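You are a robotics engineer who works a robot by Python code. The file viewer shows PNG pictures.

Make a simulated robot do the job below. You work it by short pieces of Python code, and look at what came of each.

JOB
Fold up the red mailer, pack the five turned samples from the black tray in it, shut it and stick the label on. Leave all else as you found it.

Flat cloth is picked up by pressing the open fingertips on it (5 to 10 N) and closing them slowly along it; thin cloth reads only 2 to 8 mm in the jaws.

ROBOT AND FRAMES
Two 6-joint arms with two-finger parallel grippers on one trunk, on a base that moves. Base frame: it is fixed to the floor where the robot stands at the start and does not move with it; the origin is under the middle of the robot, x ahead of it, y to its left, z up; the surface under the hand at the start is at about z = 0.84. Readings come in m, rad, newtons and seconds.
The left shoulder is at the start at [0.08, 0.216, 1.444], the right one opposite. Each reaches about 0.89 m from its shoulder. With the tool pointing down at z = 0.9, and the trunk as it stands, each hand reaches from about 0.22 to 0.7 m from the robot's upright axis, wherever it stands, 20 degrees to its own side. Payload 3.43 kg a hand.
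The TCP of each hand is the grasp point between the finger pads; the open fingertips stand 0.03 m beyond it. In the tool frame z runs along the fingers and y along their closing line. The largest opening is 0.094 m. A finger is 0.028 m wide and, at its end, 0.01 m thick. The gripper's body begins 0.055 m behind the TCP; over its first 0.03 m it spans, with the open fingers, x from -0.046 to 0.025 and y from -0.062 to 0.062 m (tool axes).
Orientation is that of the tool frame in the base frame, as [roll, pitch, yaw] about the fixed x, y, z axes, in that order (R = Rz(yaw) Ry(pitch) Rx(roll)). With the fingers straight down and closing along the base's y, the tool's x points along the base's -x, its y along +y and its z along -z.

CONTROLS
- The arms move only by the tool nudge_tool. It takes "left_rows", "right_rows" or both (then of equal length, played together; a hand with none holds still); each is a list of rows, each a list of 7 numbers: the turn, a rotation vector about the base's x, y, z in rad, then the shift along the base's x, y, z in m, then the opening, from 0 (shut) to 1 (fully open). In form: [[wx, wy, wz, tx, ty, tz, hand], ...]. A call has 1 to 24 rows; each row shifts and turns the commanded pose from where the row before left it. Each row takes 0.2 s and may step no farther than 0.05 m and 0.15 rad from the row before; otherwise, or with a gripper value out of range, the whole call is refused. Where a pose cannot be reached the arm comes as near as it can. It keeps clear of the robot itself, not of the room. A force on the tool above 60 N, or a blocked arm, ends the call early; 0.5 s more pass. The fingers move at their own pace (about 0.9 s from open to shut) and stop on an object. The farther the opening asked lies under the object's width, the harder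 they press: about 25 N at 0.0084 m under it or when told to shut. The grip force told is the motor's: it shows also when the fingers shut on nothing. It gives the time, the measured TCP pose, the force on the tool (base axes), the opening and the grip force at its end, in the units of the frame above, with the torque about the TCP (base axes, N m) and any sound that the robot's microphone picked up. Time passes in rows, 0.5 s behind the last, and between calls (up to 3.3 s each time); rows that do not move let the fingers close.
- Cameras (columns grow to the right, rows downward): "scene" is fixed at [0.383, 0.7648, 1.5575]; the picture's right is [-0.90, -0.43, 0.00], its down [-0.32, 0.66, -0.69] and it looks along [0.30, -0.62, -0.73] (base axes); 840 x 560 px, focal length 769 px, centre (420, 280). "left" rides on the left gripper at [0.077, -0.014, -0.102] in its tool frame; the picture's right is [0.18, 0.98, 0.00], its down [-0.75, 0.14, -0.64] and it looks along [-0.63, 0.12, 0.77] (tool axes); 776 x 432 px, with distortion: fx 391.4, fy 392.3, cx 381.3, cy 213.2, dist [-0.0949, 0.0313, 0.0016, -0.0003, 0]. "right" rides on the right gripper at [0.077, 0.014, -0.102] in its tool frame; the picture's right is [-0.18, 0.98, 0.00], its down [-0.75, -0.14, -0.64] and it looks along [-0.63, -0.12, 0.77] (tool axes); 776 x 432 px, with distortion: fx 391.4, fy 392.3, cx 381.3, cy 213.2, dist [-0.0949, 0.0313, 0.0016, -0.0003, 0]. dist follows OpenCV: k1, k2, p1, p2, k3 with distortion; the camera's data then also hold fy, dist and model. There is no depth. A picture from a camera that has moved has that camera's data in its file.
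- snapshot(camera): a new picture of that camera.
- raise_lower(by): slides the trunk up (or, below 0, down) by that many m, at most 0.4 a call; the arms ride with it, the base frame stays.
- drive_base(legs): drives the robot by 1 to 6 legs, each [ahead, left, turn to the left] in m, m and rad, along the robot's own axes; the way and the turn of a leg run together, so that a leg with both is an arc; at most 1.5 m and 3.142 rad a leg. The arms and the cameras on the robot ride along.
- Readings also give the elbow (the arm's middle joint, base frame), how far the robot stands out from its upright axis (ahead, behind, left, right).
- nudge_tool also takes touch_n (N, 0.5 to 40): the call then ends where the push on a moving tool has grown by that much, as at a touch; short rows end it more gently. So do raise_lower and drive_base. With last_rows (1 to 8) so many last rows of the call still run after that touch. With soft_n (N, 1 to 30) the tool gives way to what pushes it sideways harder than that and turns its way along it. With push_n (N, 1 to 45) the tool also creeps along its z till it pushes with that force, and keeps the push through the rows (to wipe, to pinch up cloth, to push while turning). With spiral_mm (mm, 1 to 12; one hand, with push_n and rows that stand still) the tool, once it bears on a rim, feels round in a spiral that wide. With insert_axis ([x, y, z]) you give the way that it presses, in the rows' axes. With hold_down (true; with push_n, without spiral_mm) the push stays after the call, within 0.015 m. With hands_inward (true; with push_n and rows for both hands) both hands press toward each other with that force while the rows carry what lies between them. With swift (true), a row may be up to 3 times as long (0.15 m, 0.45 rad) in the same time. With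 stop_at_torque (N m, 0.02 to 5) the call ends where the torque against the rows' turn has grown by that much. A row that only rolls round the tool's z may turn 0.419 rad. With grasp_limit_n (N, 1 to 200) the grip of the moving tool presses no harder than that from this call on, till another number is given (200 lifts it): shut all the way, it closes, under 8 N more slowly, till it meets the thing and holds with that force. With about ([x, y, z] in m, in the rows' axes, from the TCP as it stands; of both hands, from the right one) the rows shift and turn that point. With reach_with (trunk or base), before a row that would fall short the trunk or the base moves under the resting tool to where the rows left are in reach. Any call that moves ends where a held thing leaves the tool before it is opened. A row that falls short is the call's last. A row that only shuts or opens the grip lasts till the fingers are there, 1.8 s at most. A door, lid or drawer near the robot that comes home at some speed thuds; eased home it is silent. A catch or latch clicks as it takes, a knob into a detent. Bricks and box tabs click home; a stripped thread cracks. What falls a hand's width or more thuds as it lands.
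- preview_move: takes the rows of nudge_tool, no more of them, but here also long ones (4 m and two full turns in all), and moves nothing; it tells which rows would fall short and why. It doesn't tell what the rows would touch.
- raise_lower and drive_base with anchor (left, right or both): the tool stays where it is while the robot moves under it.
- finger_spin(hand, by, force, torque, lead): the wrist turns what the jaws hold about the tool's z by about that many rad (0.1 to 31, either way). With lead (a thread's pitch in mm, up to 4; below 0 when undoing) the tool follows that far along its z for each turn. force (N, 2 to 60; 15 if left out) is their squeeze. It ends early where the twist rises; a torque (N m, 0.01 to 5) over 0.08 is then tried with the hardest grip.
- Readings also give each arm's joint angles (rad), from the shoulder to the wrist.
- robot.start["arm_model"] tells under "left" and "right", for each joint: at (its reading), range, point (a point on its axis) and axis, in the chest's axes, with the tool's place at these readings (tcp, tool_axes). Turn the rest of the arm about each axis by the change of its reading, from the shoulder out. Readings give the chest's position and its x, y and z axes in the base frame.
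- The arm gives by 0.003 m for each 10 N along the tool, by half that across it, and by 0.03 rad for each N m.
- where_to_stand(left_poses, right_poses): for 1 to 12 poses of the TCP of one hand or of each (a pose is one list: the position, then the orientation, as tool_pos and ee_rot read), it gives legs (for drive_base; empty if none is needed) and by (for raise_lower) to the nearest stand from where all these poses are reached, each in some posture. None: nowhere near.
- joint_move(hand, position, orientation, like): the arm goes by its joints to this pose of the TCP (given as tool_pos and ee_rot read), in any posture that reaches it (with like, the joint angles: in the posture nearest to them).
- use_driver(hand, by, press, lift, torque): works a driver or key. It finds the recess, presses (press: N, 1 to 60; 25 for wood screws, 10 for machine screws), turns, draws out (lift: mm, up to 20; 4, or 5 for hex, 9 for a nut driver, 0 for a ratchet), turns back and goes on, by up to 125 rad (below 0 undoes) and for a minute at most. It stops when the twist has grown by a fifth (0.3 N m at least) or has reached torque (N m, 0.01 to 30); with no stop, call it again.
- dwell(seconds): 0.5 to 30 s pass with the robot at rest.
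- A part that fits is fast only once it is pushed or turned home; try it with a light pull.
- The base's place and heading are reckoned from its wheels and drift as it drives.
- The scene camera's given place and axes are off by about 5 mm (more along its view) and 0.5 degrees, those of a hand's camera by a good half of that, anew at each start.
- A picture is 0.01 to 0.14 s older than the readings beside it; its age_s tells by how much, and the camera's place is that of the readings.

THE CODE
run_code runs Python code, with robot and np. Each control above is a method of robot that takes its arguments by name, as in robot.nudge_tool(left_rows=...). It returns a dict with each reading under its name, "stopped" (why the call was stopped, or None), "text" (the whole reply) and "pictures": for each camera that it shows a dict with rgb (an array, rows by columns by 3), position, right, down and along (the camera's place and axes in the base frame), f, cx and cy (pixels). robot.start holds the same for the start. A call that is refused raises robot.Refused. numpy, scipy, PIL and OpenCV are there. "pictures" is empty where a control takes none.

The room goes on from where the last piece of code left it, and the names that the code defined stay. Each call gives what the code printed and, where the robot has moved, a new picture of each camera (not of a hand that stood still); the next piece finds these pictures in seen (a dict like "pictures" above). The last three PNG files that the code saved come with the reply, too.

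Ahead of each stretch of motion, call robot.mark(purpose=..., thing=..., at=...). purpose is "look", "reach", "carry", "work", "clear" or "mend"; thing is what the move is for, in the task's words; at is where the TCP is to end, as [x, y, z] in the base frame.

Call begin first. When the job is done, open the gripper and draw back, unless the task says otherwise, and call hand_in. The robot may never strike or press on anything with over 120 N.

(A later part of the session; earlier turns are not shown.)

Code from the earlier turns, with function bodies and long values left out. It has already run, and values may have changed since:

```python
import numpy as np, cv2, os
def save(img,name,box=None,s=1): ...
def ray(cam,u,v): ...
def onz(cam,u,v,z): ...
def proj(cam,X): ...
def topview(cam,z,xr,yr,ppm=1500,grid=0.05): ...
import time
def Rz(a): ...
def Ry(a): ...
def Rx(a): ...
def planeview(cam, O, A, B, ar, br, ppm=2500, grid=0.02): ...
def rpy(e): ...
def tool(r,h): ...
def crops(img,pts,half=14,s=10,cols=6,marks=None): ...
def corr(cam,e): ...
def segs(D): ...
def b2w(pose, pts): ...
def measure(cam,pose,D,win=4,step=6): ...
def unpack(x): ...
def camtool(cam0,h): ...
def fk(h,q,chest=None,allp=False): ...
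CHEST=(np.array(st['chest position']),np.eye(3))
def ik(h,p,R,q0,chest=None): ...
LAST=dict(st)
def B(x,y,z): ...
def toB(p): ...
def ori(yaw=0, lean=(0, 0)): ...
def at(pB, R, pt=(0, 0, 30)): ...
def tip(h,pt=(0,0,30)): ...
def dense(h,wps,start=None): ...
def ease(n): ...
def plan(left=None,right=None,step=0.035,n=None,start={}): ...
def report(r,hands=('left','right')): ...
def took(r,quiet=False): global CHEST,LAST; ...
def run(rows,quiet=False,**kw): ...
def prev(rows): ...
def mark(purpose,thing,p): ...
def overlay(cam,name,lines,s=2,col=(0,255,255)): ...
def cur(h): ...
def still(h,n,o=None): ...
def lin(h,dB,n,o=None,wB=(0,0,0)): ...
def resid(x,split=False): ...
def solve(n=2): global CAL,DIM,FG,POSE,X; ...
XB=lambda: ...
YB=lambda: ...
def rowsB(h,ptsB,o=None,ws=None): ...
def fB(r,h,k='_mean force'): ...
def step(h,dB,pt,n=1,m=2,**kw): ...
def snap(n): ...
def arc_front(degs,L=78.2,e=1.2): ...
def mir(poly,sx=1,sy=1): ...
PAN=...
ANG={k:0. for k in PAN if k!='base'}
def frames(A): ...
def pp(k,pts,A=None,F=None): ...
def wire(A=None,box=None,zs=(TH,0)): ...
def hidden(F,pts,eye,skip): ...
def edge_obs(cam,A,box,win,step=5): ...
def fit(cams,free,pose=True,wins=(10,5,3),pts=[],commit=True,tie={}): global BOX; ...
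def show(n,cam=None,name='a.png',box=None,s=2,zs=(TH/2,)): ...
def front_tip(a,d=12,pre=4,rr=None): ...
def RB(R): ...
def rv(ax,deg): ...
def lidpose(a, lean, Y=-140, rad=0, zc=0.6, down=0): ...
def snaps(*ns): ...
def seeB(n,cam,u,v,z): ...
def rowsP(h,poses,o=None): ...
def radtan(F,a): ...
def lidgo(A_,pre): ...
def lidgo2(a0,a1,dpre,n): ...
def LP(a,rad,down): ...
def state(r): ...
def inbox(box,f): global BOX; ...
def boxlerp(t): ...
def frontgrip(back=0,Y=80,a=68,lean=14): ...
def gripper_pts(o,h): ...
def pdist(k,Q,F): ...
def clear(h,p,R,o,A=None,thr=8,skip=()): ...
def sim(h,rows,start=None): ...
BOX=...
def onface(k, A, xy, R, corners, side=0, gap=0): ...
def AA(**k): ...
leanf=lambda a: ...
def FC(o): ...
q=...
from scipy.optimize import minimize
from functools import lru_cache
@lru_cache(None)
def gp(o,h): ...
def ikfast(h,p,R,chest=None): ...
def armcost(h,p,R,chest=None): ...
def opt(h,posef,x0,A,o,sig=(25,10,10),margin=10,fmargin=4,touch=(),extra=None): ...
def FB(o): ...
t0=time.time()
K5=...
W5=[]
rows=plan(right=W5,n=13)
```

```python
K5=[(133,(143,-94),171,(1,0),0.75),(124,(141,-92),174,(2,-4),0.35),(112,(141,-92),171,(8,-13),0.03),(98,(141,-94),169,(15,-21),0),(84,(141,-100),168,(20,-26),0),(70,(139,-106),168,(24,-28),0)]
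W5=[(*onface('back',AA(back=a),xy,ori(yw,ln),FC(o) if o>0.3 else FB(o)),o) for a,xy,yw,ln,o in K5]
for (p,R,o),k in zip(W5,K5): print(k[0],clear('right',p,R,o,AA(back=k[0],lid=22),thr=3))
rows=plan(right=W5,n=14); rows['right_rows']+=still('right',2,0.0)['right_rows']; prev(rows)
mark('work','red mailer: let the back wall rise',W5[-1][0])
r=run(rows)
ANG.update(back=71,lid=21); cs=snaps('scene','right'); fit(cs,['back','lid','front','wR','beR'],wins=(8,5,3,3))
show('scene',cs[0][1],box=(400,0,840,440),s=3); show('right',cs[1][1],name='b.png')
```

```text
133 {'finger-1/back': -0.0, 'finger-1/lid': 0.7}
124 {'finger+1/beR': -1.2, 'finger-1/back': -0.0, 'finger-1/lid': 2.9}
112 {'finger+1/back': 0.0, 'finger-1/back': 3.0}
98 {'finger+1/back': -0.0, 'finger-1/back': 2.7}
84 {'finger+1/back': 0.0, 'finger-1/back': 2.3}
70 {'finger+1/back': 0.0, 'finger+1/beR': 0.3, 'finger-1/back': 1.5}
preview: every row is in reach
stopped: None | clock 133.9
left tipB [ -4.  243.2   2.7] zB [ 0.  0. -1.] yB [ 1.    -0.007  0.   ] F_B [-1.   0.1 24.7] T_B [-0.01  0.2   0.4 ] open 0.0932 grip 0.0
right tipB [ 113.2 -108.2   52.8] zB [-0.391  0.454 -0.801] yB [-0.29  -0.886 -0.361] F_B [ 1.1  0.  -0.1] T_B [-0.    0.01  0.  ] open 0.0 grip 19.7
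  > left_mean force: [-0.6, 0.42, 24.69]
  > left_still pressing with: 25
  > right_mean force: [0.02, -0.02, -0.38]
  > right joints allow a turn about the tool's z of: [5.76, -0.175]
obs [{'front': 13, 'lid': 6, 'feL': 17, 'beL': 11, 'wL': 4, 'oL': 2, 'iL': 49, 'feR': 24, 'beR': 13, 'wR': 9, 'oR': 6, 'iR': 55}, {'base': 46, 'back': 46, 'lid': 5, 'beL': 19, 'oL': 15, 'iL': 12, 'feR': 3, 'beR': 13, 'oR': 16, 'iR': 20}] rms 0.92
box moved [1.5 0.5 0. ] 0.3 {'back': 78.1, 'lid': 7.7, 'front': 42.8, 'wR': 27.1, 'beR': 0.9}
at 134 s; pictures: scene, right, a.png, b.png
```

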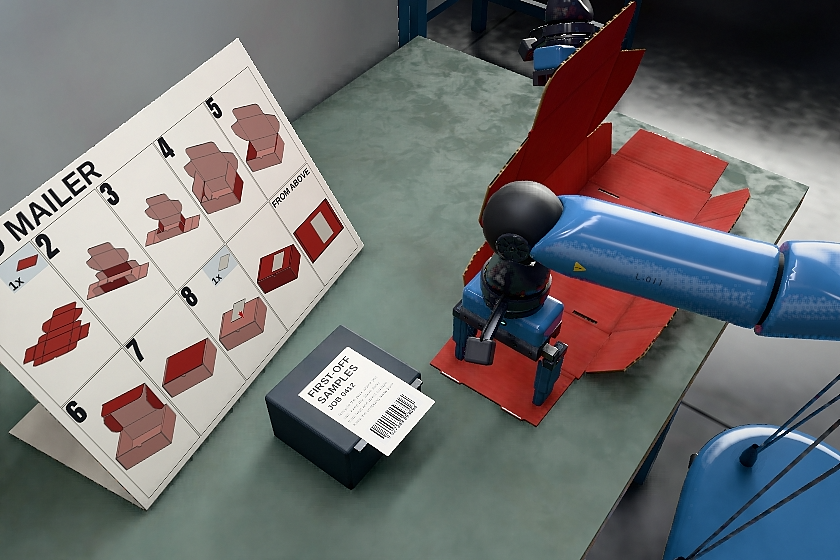

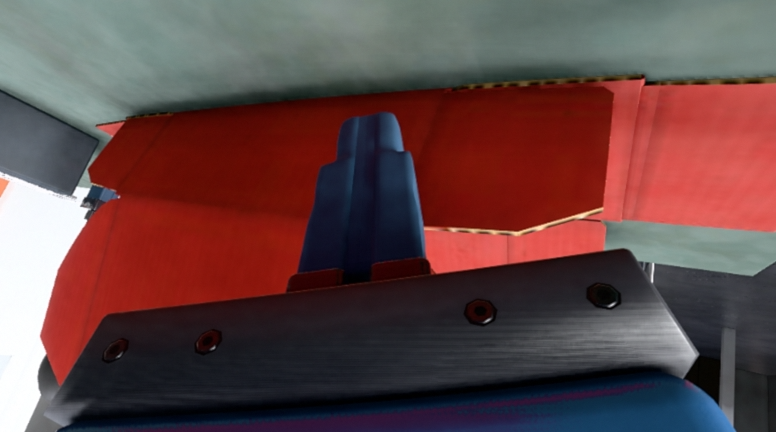

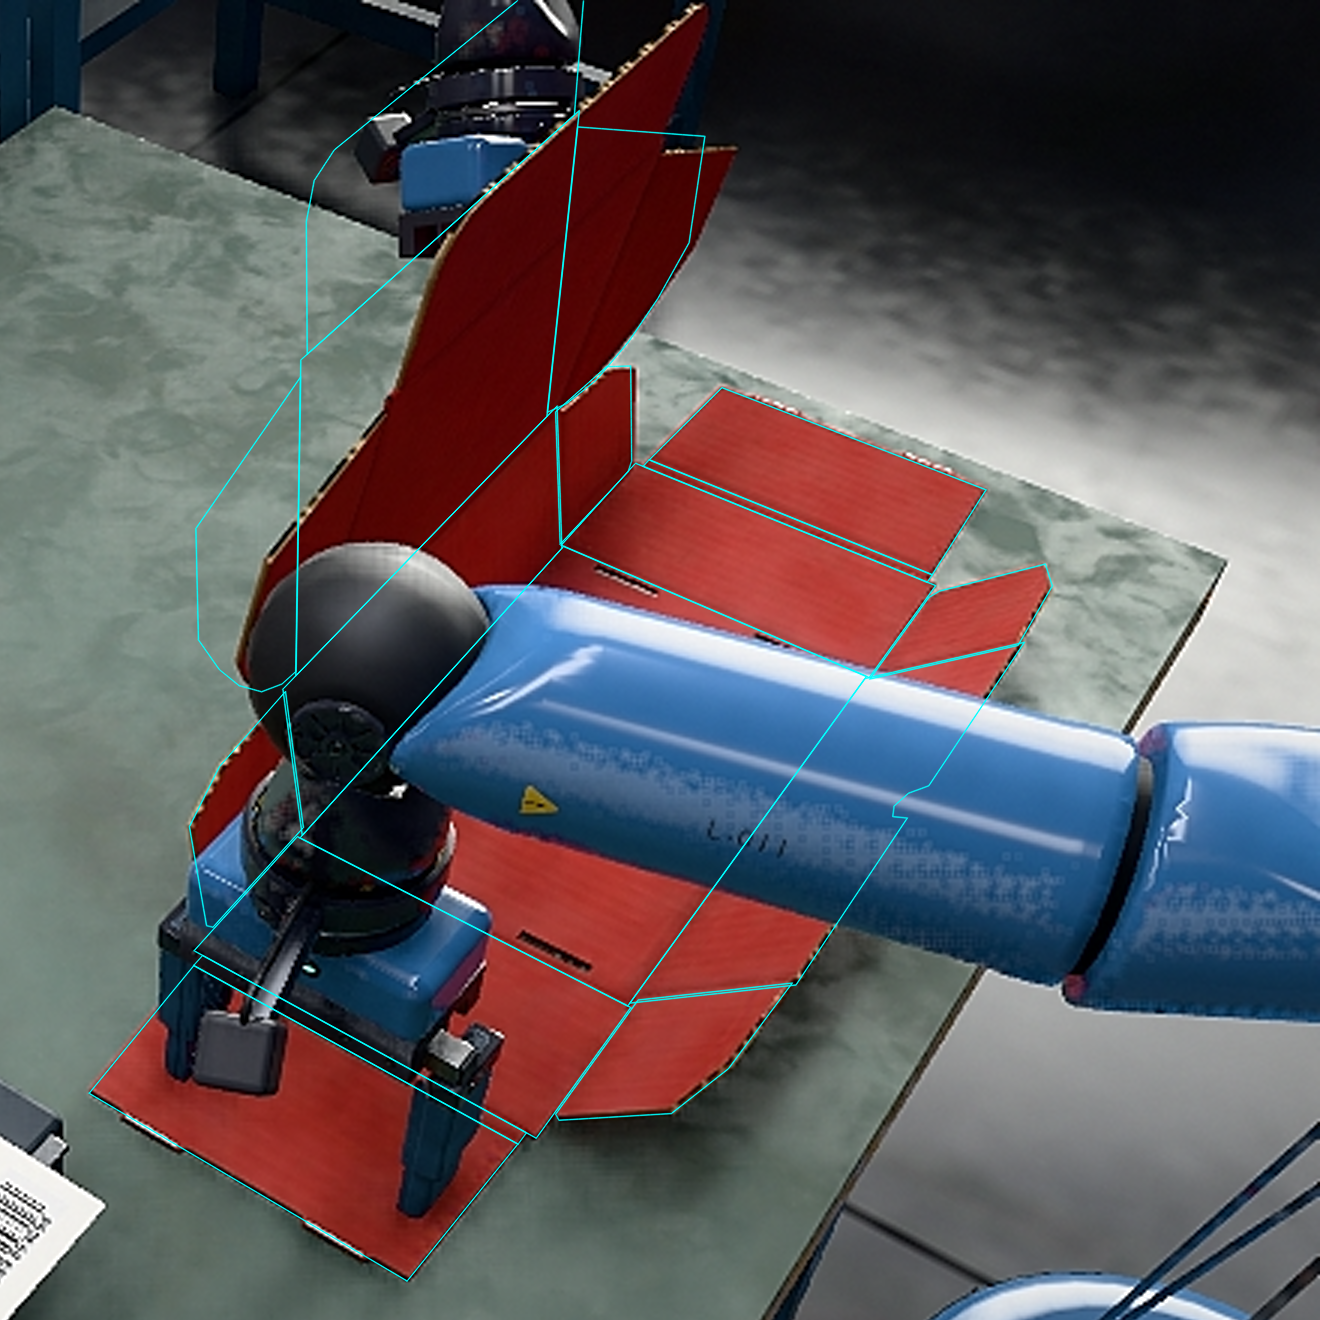

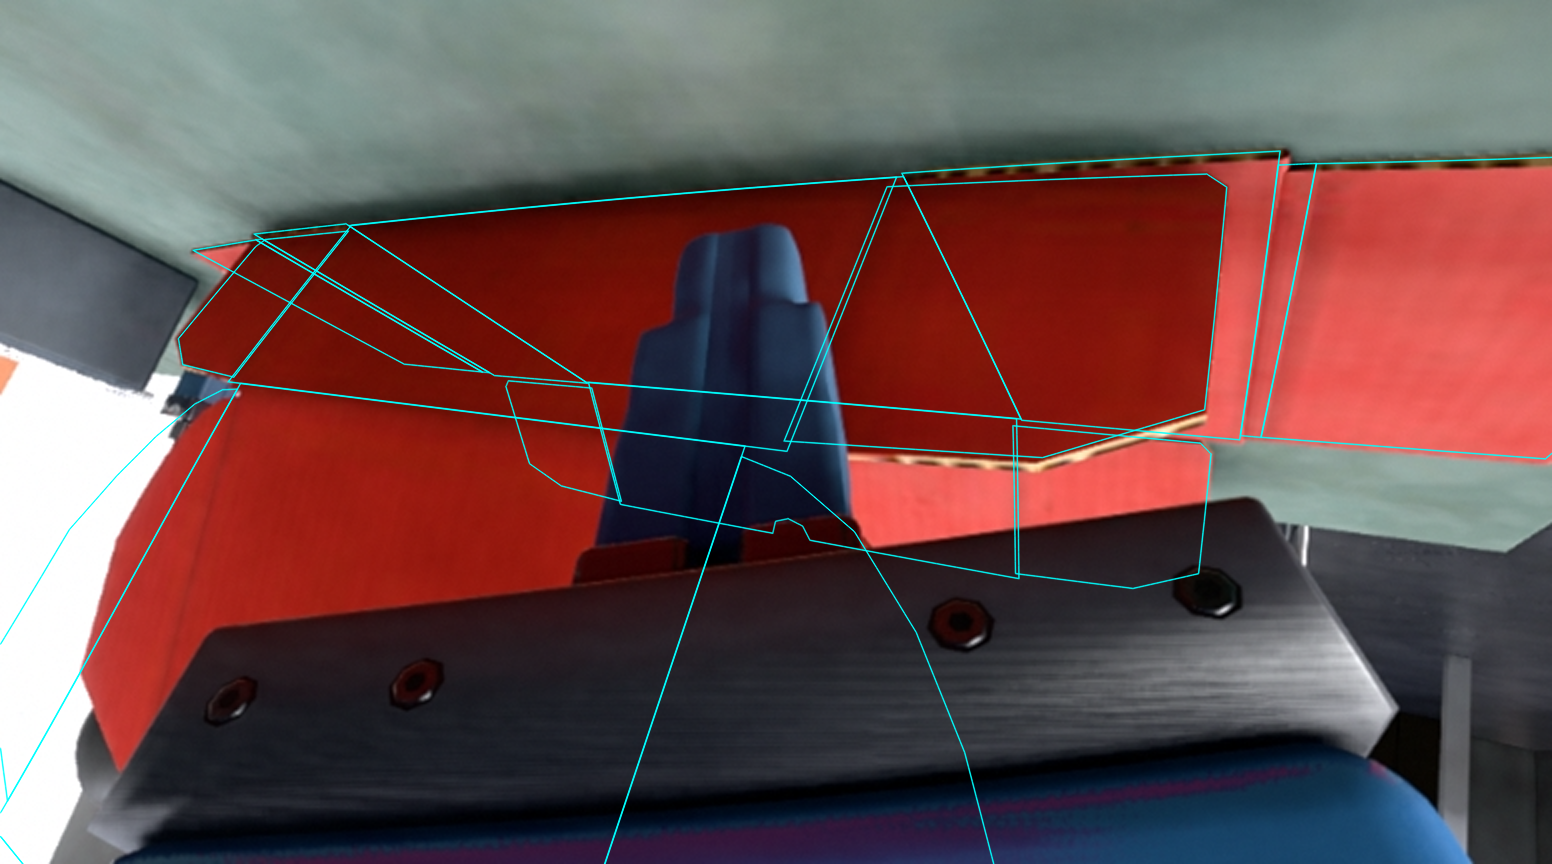

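```python
ANG.update(back=79,lid=20,wR=10,tuck=0)
pts=[(0,'wR',(273,-174.8,3),np.array([645.0,49.3])),(0,'wL',(273,174.8,3),np.array([490,185.])),(1,'beR',(149.5,-163.5,0),np.array([516,231.])),(1,'wL',(222,174.8,0),np.array([58,268.]))]
fit(cs,['back','lid','wR','beR','tuck','wL'],wins=(0,3,3),pts=pts)
show('scene',cs[0][1],box=(400,0,840,440),s=3); show('right',cs[1][1],name='b.png')
print(clear('right',*cur('right'),0,thr=15))
```

```text
obs [{'front': 14, 'tuck': 8, 'feL': 21, 'wL': 15, 'oL': 2, 'iL': 50, 'feR': 24, 'beR': 14, 'wR': 16, 'oR': 6, 'iR': 55}, {'base': 46, 'back': 46, 'beL': 23, 'wL': 30, 'oL': 15, 'iL': 12, 'feR': 3, 'beR': 13, 'oR': 16, 'iR': 20}] rms 0.78
box moved [-0.  0.  0.] 0.0 {'back': 80.1, 'lid': 18.5, 'wR': 10.9, 'beR': 0.1, 'tuck': 0.3, 'wL': 0.3}
{'finger+1/back': 8.2, 'finger+1/beR': 8.1, 'finger-1/back': 10.4, 'finger-1/beR': 12.2}
at 134 s; pictures: a.png, b.png
```

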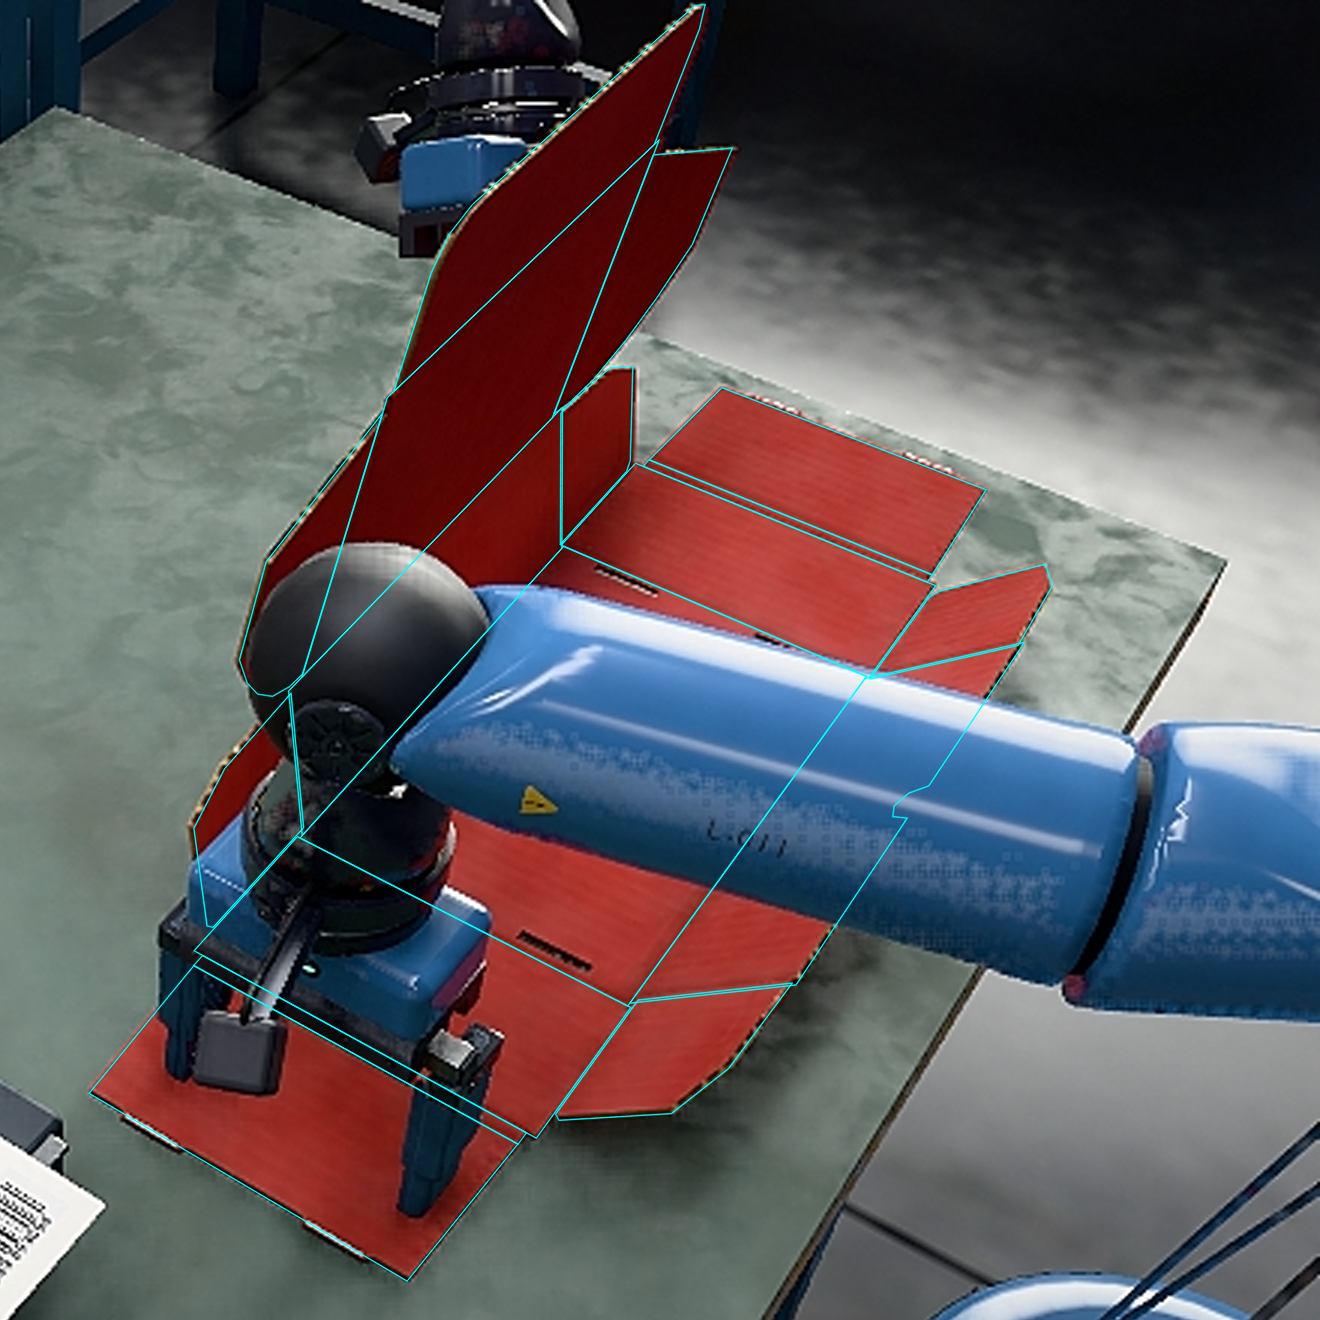

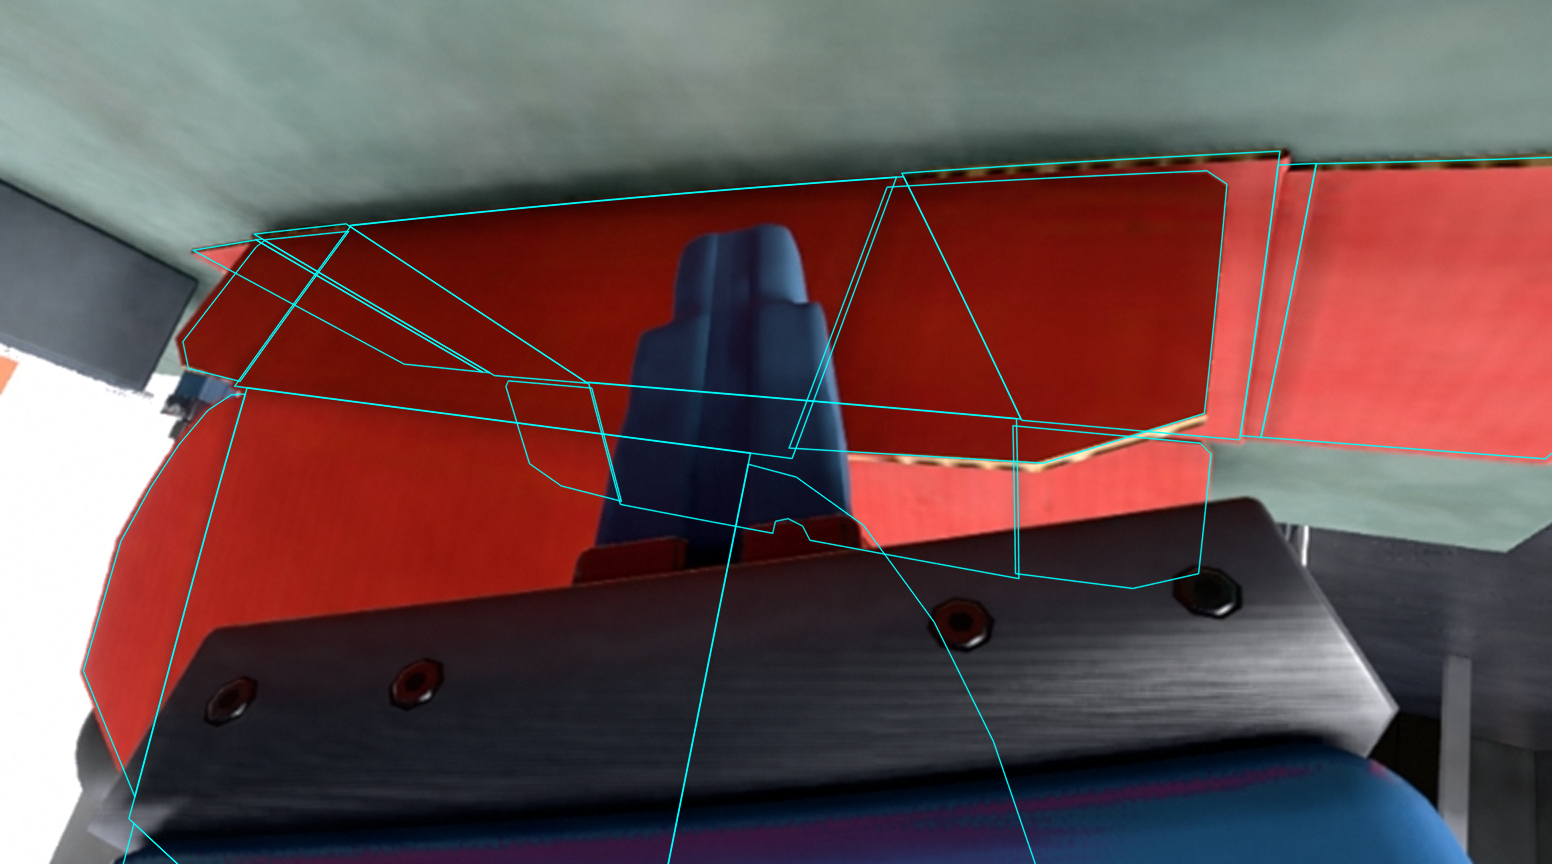

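```python
ANG.update(back=79.7,lid=19)
def earpath(h,k,wall,bs,yaw0,dyaw,leans,xy,o=0.0,A0=None):
    W=[]; 
    for b,ln in zip(bs,leans):
        A=dict(A0 or ANG); A[k]=b
        f=lambda x: onface(k,A,xy,ori(x[0],x[1:]),FB(o))
        x,c=opt(h,f,(yaw0+dyaw*b,*ln),A,o,touch=(k,),fmargin=4,margin=11)
        p,R=f(x); W.append((p,R,o)); kk=ikfast(h,p,R)
        print(b,x.round(),round(c,1),toB(p+R[:,2]*0.03).round(),{n:round(float(kk[n]),2) for n in('D','el','q6','q7')},clear(h,p,R,o,A,thr=8))
    return W
bs=[0,18,40,62,85,108,125,136]
WE=earpath('right','beR','back',bs,168,-0.95,[(20,-26),(16,-27),(9,-28),(2,-26),(-4,-22),(-10,-18),(-15,-15),(-18,-13)],(92,-170))
```

```text
0 [166.  20. -26.] 0.0 [  96. -170.   13.] {'D': 0.66, 'el': 0.73, 'q6': 1.66, 'q7': -2.88} {'finger+1/beR': -0.0, 'finger-1/beR': 2.3}
18 [151.  16. -27.] 0.0 [  78. -172.   17.] {'D': 0.63, 'el': 1.01, 'q6': 1.71, 'q7': -2.58} {'finger+1/beR': -0.0, 'finger+1/oR': 7.2, 'finger-1/beR': 2.0}
40 [135.   8. -29.] 0.1 [  56. -167.   21.] {'D': 0.59, 'el': 1.3, 'q6': 1.67, 'q7': -2.28} {'finger+1/beR': 0.0, 'finger-1/beR': 1.1}
62 [102.   1. -31.] 0.3 [  39. -155.   24.] {'D': 0.55, 'el': 1.49, 'q6': 1.58, 'q7': -1.69} {'finger+1/beR': 0.0, 'finger-1/beR': 2.9}
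85 [ 95. -11. -22.] 0.6 [  27. -134.   26.] {'D': 0.51, 'el': 1.7, 'q6': 1.4, 'q7': -1.44} {'finger+1/beR': -0.0, 'finger-1/beR': 0.3}
108 [ 66. -11. -18.] 0.0 [  23. -112.   27.] {'D': 0.51, 'el': 1.69, 'q6': 1.42, 'q7': -0.81} {'finger+1/beR': -0.0, 'finger-1/beR': 1.2}
125 [ 49. -15. -15.] 0.0 [ 26. -95.  26.] {'D': 0.51, 'el': 1.7, 'q6': 1.35, 'q7': -0.43} {'finger+1/beR': 0.0, 'finger-1/beR': 1.1}
136 [ 39. -18. -13.] 0.0 [ 31. -85.  25.] {'D': 0.51, 'el': 1.69, 'q6': 1.31, 'q7': -0.2} {'finger+1/beR': 0.0, 'finger-1/beR': 1.0}
at 134 s; pictures: none, as the robot has not moved
```

```python
def earposes(k,keys,xy,o=0.0,gap=0): return [(*onface(k,AA(**{k:b}),xy,ori(yw,ln),FB(o),gap=gap),o) for b,yw,ln in keys]
KE=[(0,164,(20,-26)),(18,150,(16,-27)),(40,131,(8,-29)),(62,108,(0,-30)),(85,88,(-8,-24)),(108,66,(-12,-18)),(124,50,(-15,-15)),(134,41,(-17,-13))]
WE=earposes('beR',KE,(92,-170))
for (p,R,o),k in zip(WE,KE): print(k[0],clear('right',p,R,o,AA(beR=k[0]),thr=9))
w0=[(*onface('beR',ANG,(112,-148),ori(166,(22,-27)),FB(0),gap=8),0),(*onface('beR',ANG,(94,-168),ori(164,(20,-26)),FB(0),gap=4),0)]
rows=plan(right=w0+WE,n=18); rows['right_rows']+=still('right',2,0.0)['right_rows']; prev(rows)
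mark('work','red mailer: right back ear',WE[-1][0])
r=run(rows)
ANG.update(beR=132); cs=snaps('scene','right'); fit(cs,['back','lid'],wins=(4,3),commit=False)
show('scene',cs[0][1],box=(400,0,840,440),s=3); show('right',cs[1][1],name='b.png')
```

```text
0 {'finger+1/table': 4.1, 'finger+1/beR': 0.0, 'finger-1/beR': 2.7}
18 {'finger+1/beR': -0.0, 'finger+1/oR': 7.2, 'finger-1/beR': 2.1}
40 {'finger+1/beR': -0.0, 'finger-1/beR': 1.7, 'body/wR': 8.2}
62 {'finger+1/beR': 0.0, 'finger-1/beR': 1.9, 'body/wR': 3.9}
85 {'finger+1/beR': -0.0, 'finger-1/beR': 1.4, 'body/wR': 3.3}
108 {'finger+1/beR': -0.0, 'finger-1/beR': 1.2}
124 {'finger+1/beR': -0.0, 'finger-1/beR': 1.2}
134 {'finger+1/beR': 0.0, 'finger-1/beR': 1.0}
preview: every row is in reach
stopped: None | clock 138.0
left tipB [ -4.2 242.6   2.8] zB [-0.     0.001 -1.   ] yB [ 1.   -0.02 -0.  ] F_B [-0.7 -0.3 24.3] T_B [-0.02  0.23  0.16] open 0.0932 grip 0.0
right tipB [ 30.3 -85.6  27.9] zB [ 0.289  0.231 -0.929] yB [-0.658  0.753 -0.018] F_B [-0.4 -1.  -0.1] T_B [-0.    0.01  0.  ] open 0.0 grip 19.9
  > left_mean force: [-1.17, 0.11, 24.2]
  > left_still pressing with: 25
  > right_mean force: [-0.7, -0.22, 0.12]
  > right joints allow a turn about the tool's z of: [3.142, -2.618]
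obs [{'front': 14, 'back': 1, 'lid': 25, 'tuck': 2, 'feL': 16, 'beL': 12, 'wL': 1, 'oL': 2, 'iL': 50, 'feR': 25, 'beR': 11, 'wR': 1, 'oR': 15, 'iR': 25}, {'back': 15, 'oL': 1, 'sL': 1, 'iL': 22, 'beR': 13, 'oR': 16, 'iR': 1}] rms 1.23
box moved [-1.9  0.1  0. ] -0.46 {'back': 72.1, 'lid': 37.3}
at 138 s; pictures: scene, right, a.png, b.png
```

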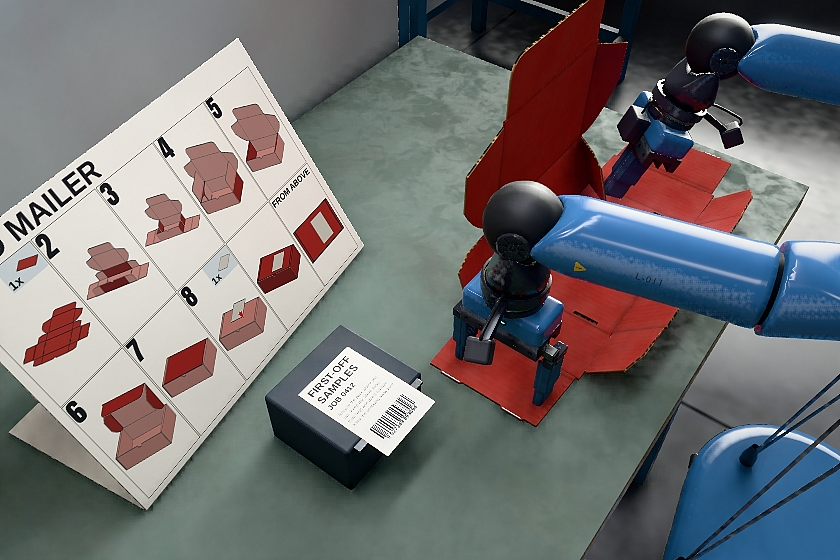

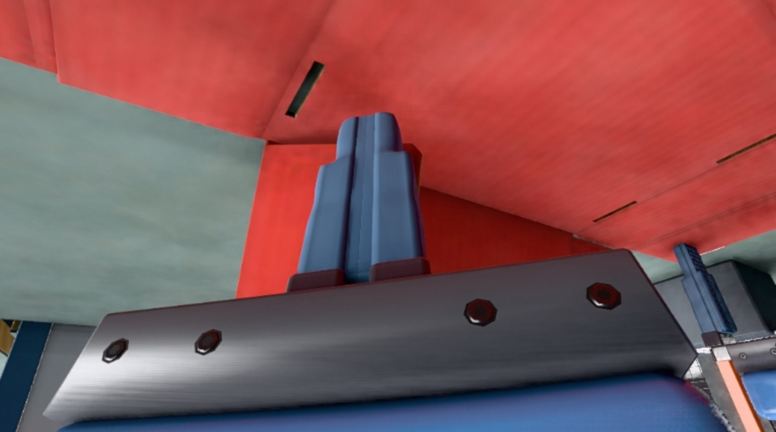

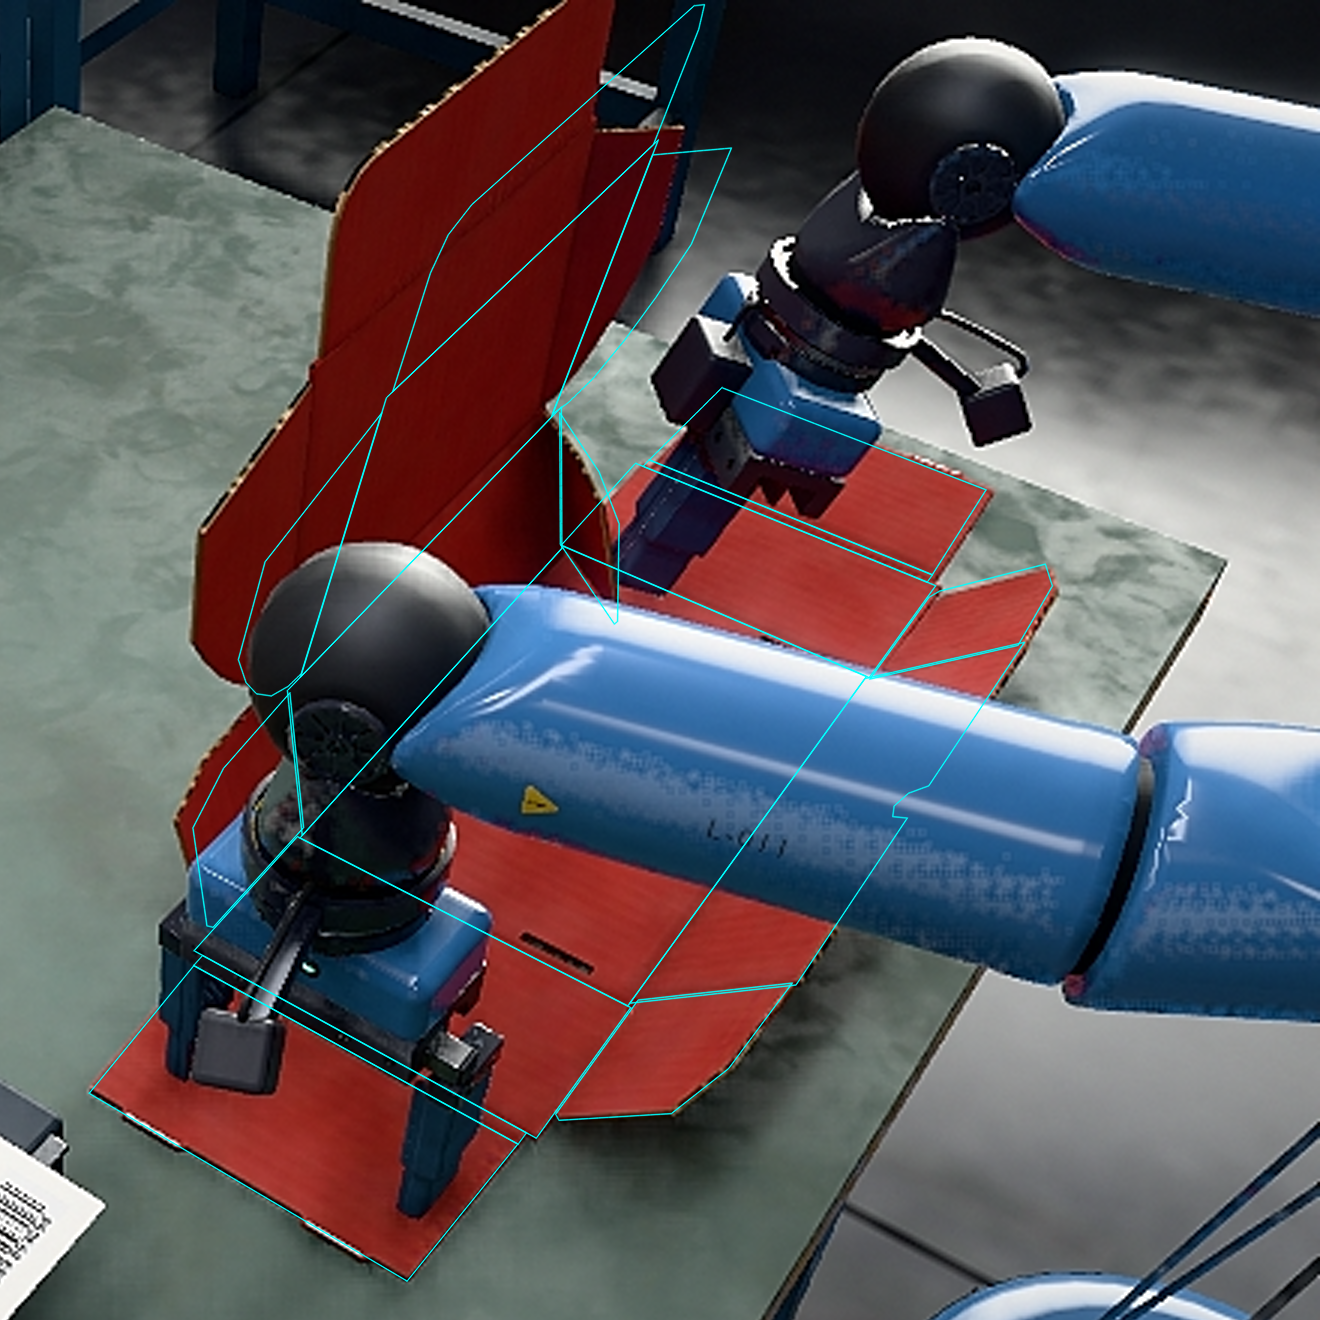

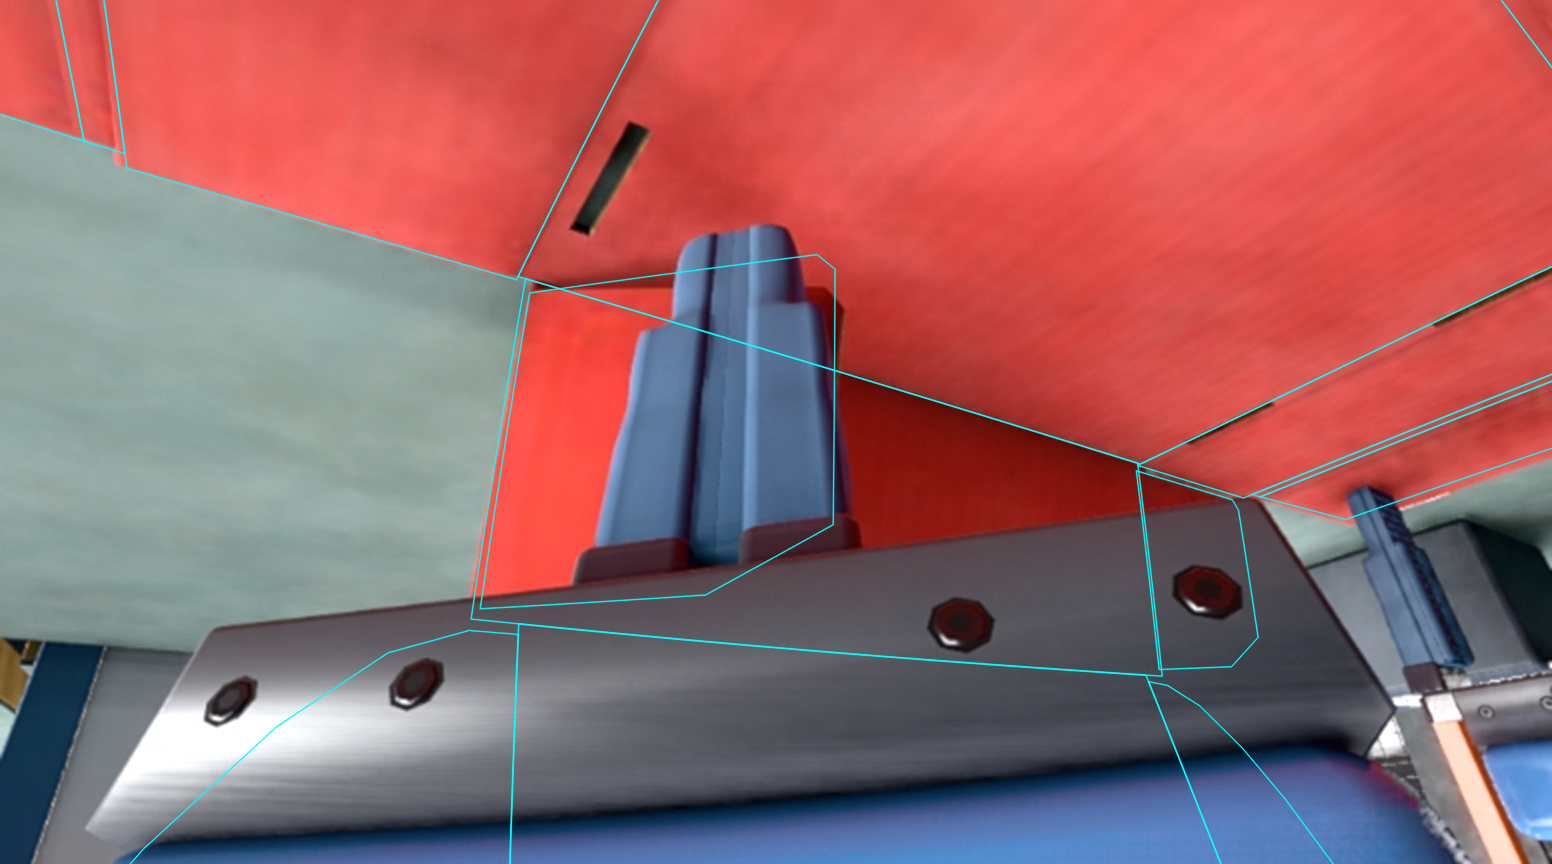

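```python
BOX[:3]=B(-1.9,0.1,0); BOX[3]-=np.radians(0.46)
wrel=earposes('beR',[(120,46,(-15,-15)),(98,48,(-14,-18)),(78,45,(-14,-18))],(92,-168))
ANG.update(beR=78)
wmid=[(*at((0,-165,62),ori(35,(-14,-14))),0),(*at((-70,-150,88),ori(20,(-16,-8))),0),(*at((-140,-85,78),ori(6,(-18,0))),0),(*at((-158,-52,45),ori(0,(-20,0))),0)]
def frontpose(a,lean,Y=-45,r_=60):
    R=ori(0,(-lean,0)); A=AA(front=a)
    if a<90-lean:   # the wall's edge bears on the finger's side, 20 mm above the tip
        e=pp('front',[(-154.9,Y,0)],A)[0]; return (*at(e,R,(-14,0,30-19)),0)
    return (*onface('front',A,(-76.7-r_,Y),R,FB(0)),0)
KF=[(43,20),(55,20),(68,18),(82,15),(97,12),(112,8),(125,4),(134,2)]
WF=[frontpose(a,l) for a,l in KF]
for (p,R,o),(a,l) in zip(WF,KF): print(a,toB(p+R[:,2]*0.03).round(),clear('right',p,R,o,AA(front=a),thr=9),round(armcost('right',p,R),1))
rowsA=plan(right=wrel+wmid,step=0.035); prev(rowsA); print(len(rowsA['right_rows']))
for x in sim('right',rowsA): print(clear('right',*x,thr=9),end=' ')
prev(plan(right=wrel+wmid+WF,n=24))
```

```text
43 [-142.  -45.   31.] {'finger+1/front': -0.1, 'finger-1/front': -0.1} 0
55 [-129.  -45.   42.] {'finger+1/front': 0.1, 'finger-1/front': 0.1} 0
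68 [-115.  -45.   51.] {'finger+1/front': 0.2, 'finger-1/front': 0.2} 0
82 [-100.  -45.   59.] {'finger+1/front': 0.0, 'finger-1/front': 0.0} 0
97 [-84. -45.  63.] {'finger+1/front': -0.0, 'finger-1/front': -0.0} 0
112 [-67. -45.  62.] {'finger+1/front': 0.0, 'finger-1/front': -0.0} 0
125 [-52. -45.  58.] {'finger+1/front': -0.0, 'finger-1/front': -0.0} 0
134 [-43. -45.  52.] {'finger+1/front': -0.0, 'finger-1/front': -0.0} 0
preview: every row is in reach
13
{'finger-1/beR': 3.1} {'finger+1/beR': 1.0, 'finger-1/beR': -1.5} {'finger+1/beR': -0.2, 'finger-1/beR': 8.1} {} {} {} {} {} {} {} {} {'finger+1/front': 7.4, 'finger-1/front': 7.3} {} preview: every row is in reach
at 138 s; pictures: scene
```

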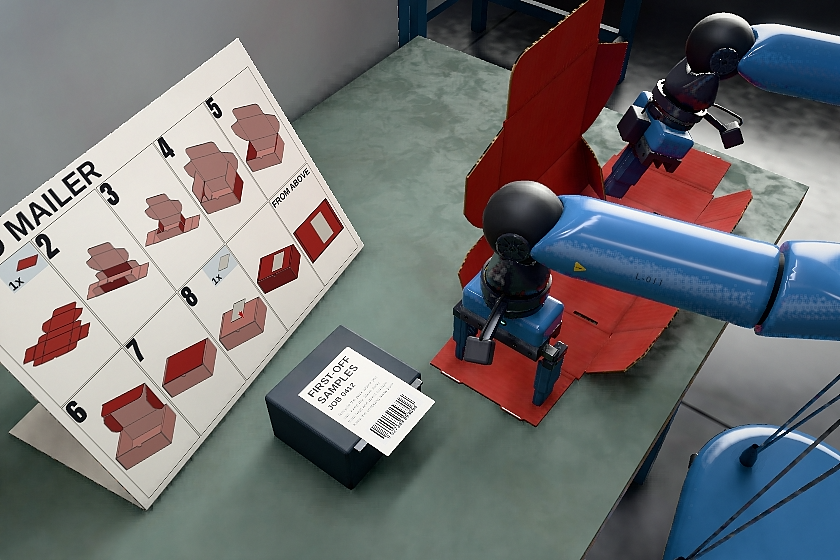

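```python
wmid=[(*at((0,-168,62),ori(35,(-14,-14))),0),(*at((-70,-150,88),ori(20,(-16,-8))),0),(*at((-146,-85,80),ori(6,(-18,0))),0),(*at((-158,-50,40),ori(0,(-20,0))),0)]
rowsA=plan(right=wrel+wmid,step=0.032)
mark('reach','red mailer: front wall',wmid[-1][0])
r=run(rowsA,quiet=True); print(r['stopped'])
rows=plan(right=WF,n=12); rows['right_rows']+=still('right',2,0.0)['right_rows']
mark('work','red mailer: front wall',WF[-1][0])
r=run(rows)
ANG.update(front=132,back=77,beR=72); cs=snaps('scene','right'); fit(cs,['back','lid','front','beR'],wins=(6,4,3))
show('scene',cs[0][1],box=(400,0,840,440),s=3); show('right',cs[1][1],name='b.png')
```

```text
None
stopped: None | clock 144.1
left tipB [ -3.7 241.9   2.8] zB [ 0.002  0.001 -1.   ] yB [ 1.    -0.013  0.002] F_B [ 0.3 -0.6 24.2] T_B [0.01 0.24 0.13] open 0.0932 grip 0.0
right tipB [-45.1 -45.5  55.1] zB [ 0.038  0.002 -0.999] yB [-0.001  1.     0.002] F_B [-1.7 -0.3  1.2] T_B [0.03 0.03 0.02] open 0.0 grip 19.4
  > left_mean force: [0.51, -0.19, 24.41]
  > left_still pressing with: 25
  > right_mean force: [-2.39, 0.0, 1.86]
  > right joints allow a turn about the tool's z of: [2.269, -3.665]
obs [{'base': 14, 'front': 13, 'lid': 3, 'feL': 16, 'beL': 14, 'wL': 13, 'oL': 15, 'iL': 51, 'feR': 11, 'beR': 12, 'wR': 21, 'oR': 13, 'iR': 30}, {'base': 21, 'front': 19, 'beL': 7, 'wL': 4, 'oL': 7, 'feR': 13, 'beR': 2, 'oR': 17, 'iR': 38}] rms 1.3
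box moved [ 0.3 -0.6  0. ] 0.13 {'back': 70.0, 'lid': 22.2, 'front': 128.2, 'beR': 68.0}
at 144 s; pictures: scene, right, a.png, b.png
```

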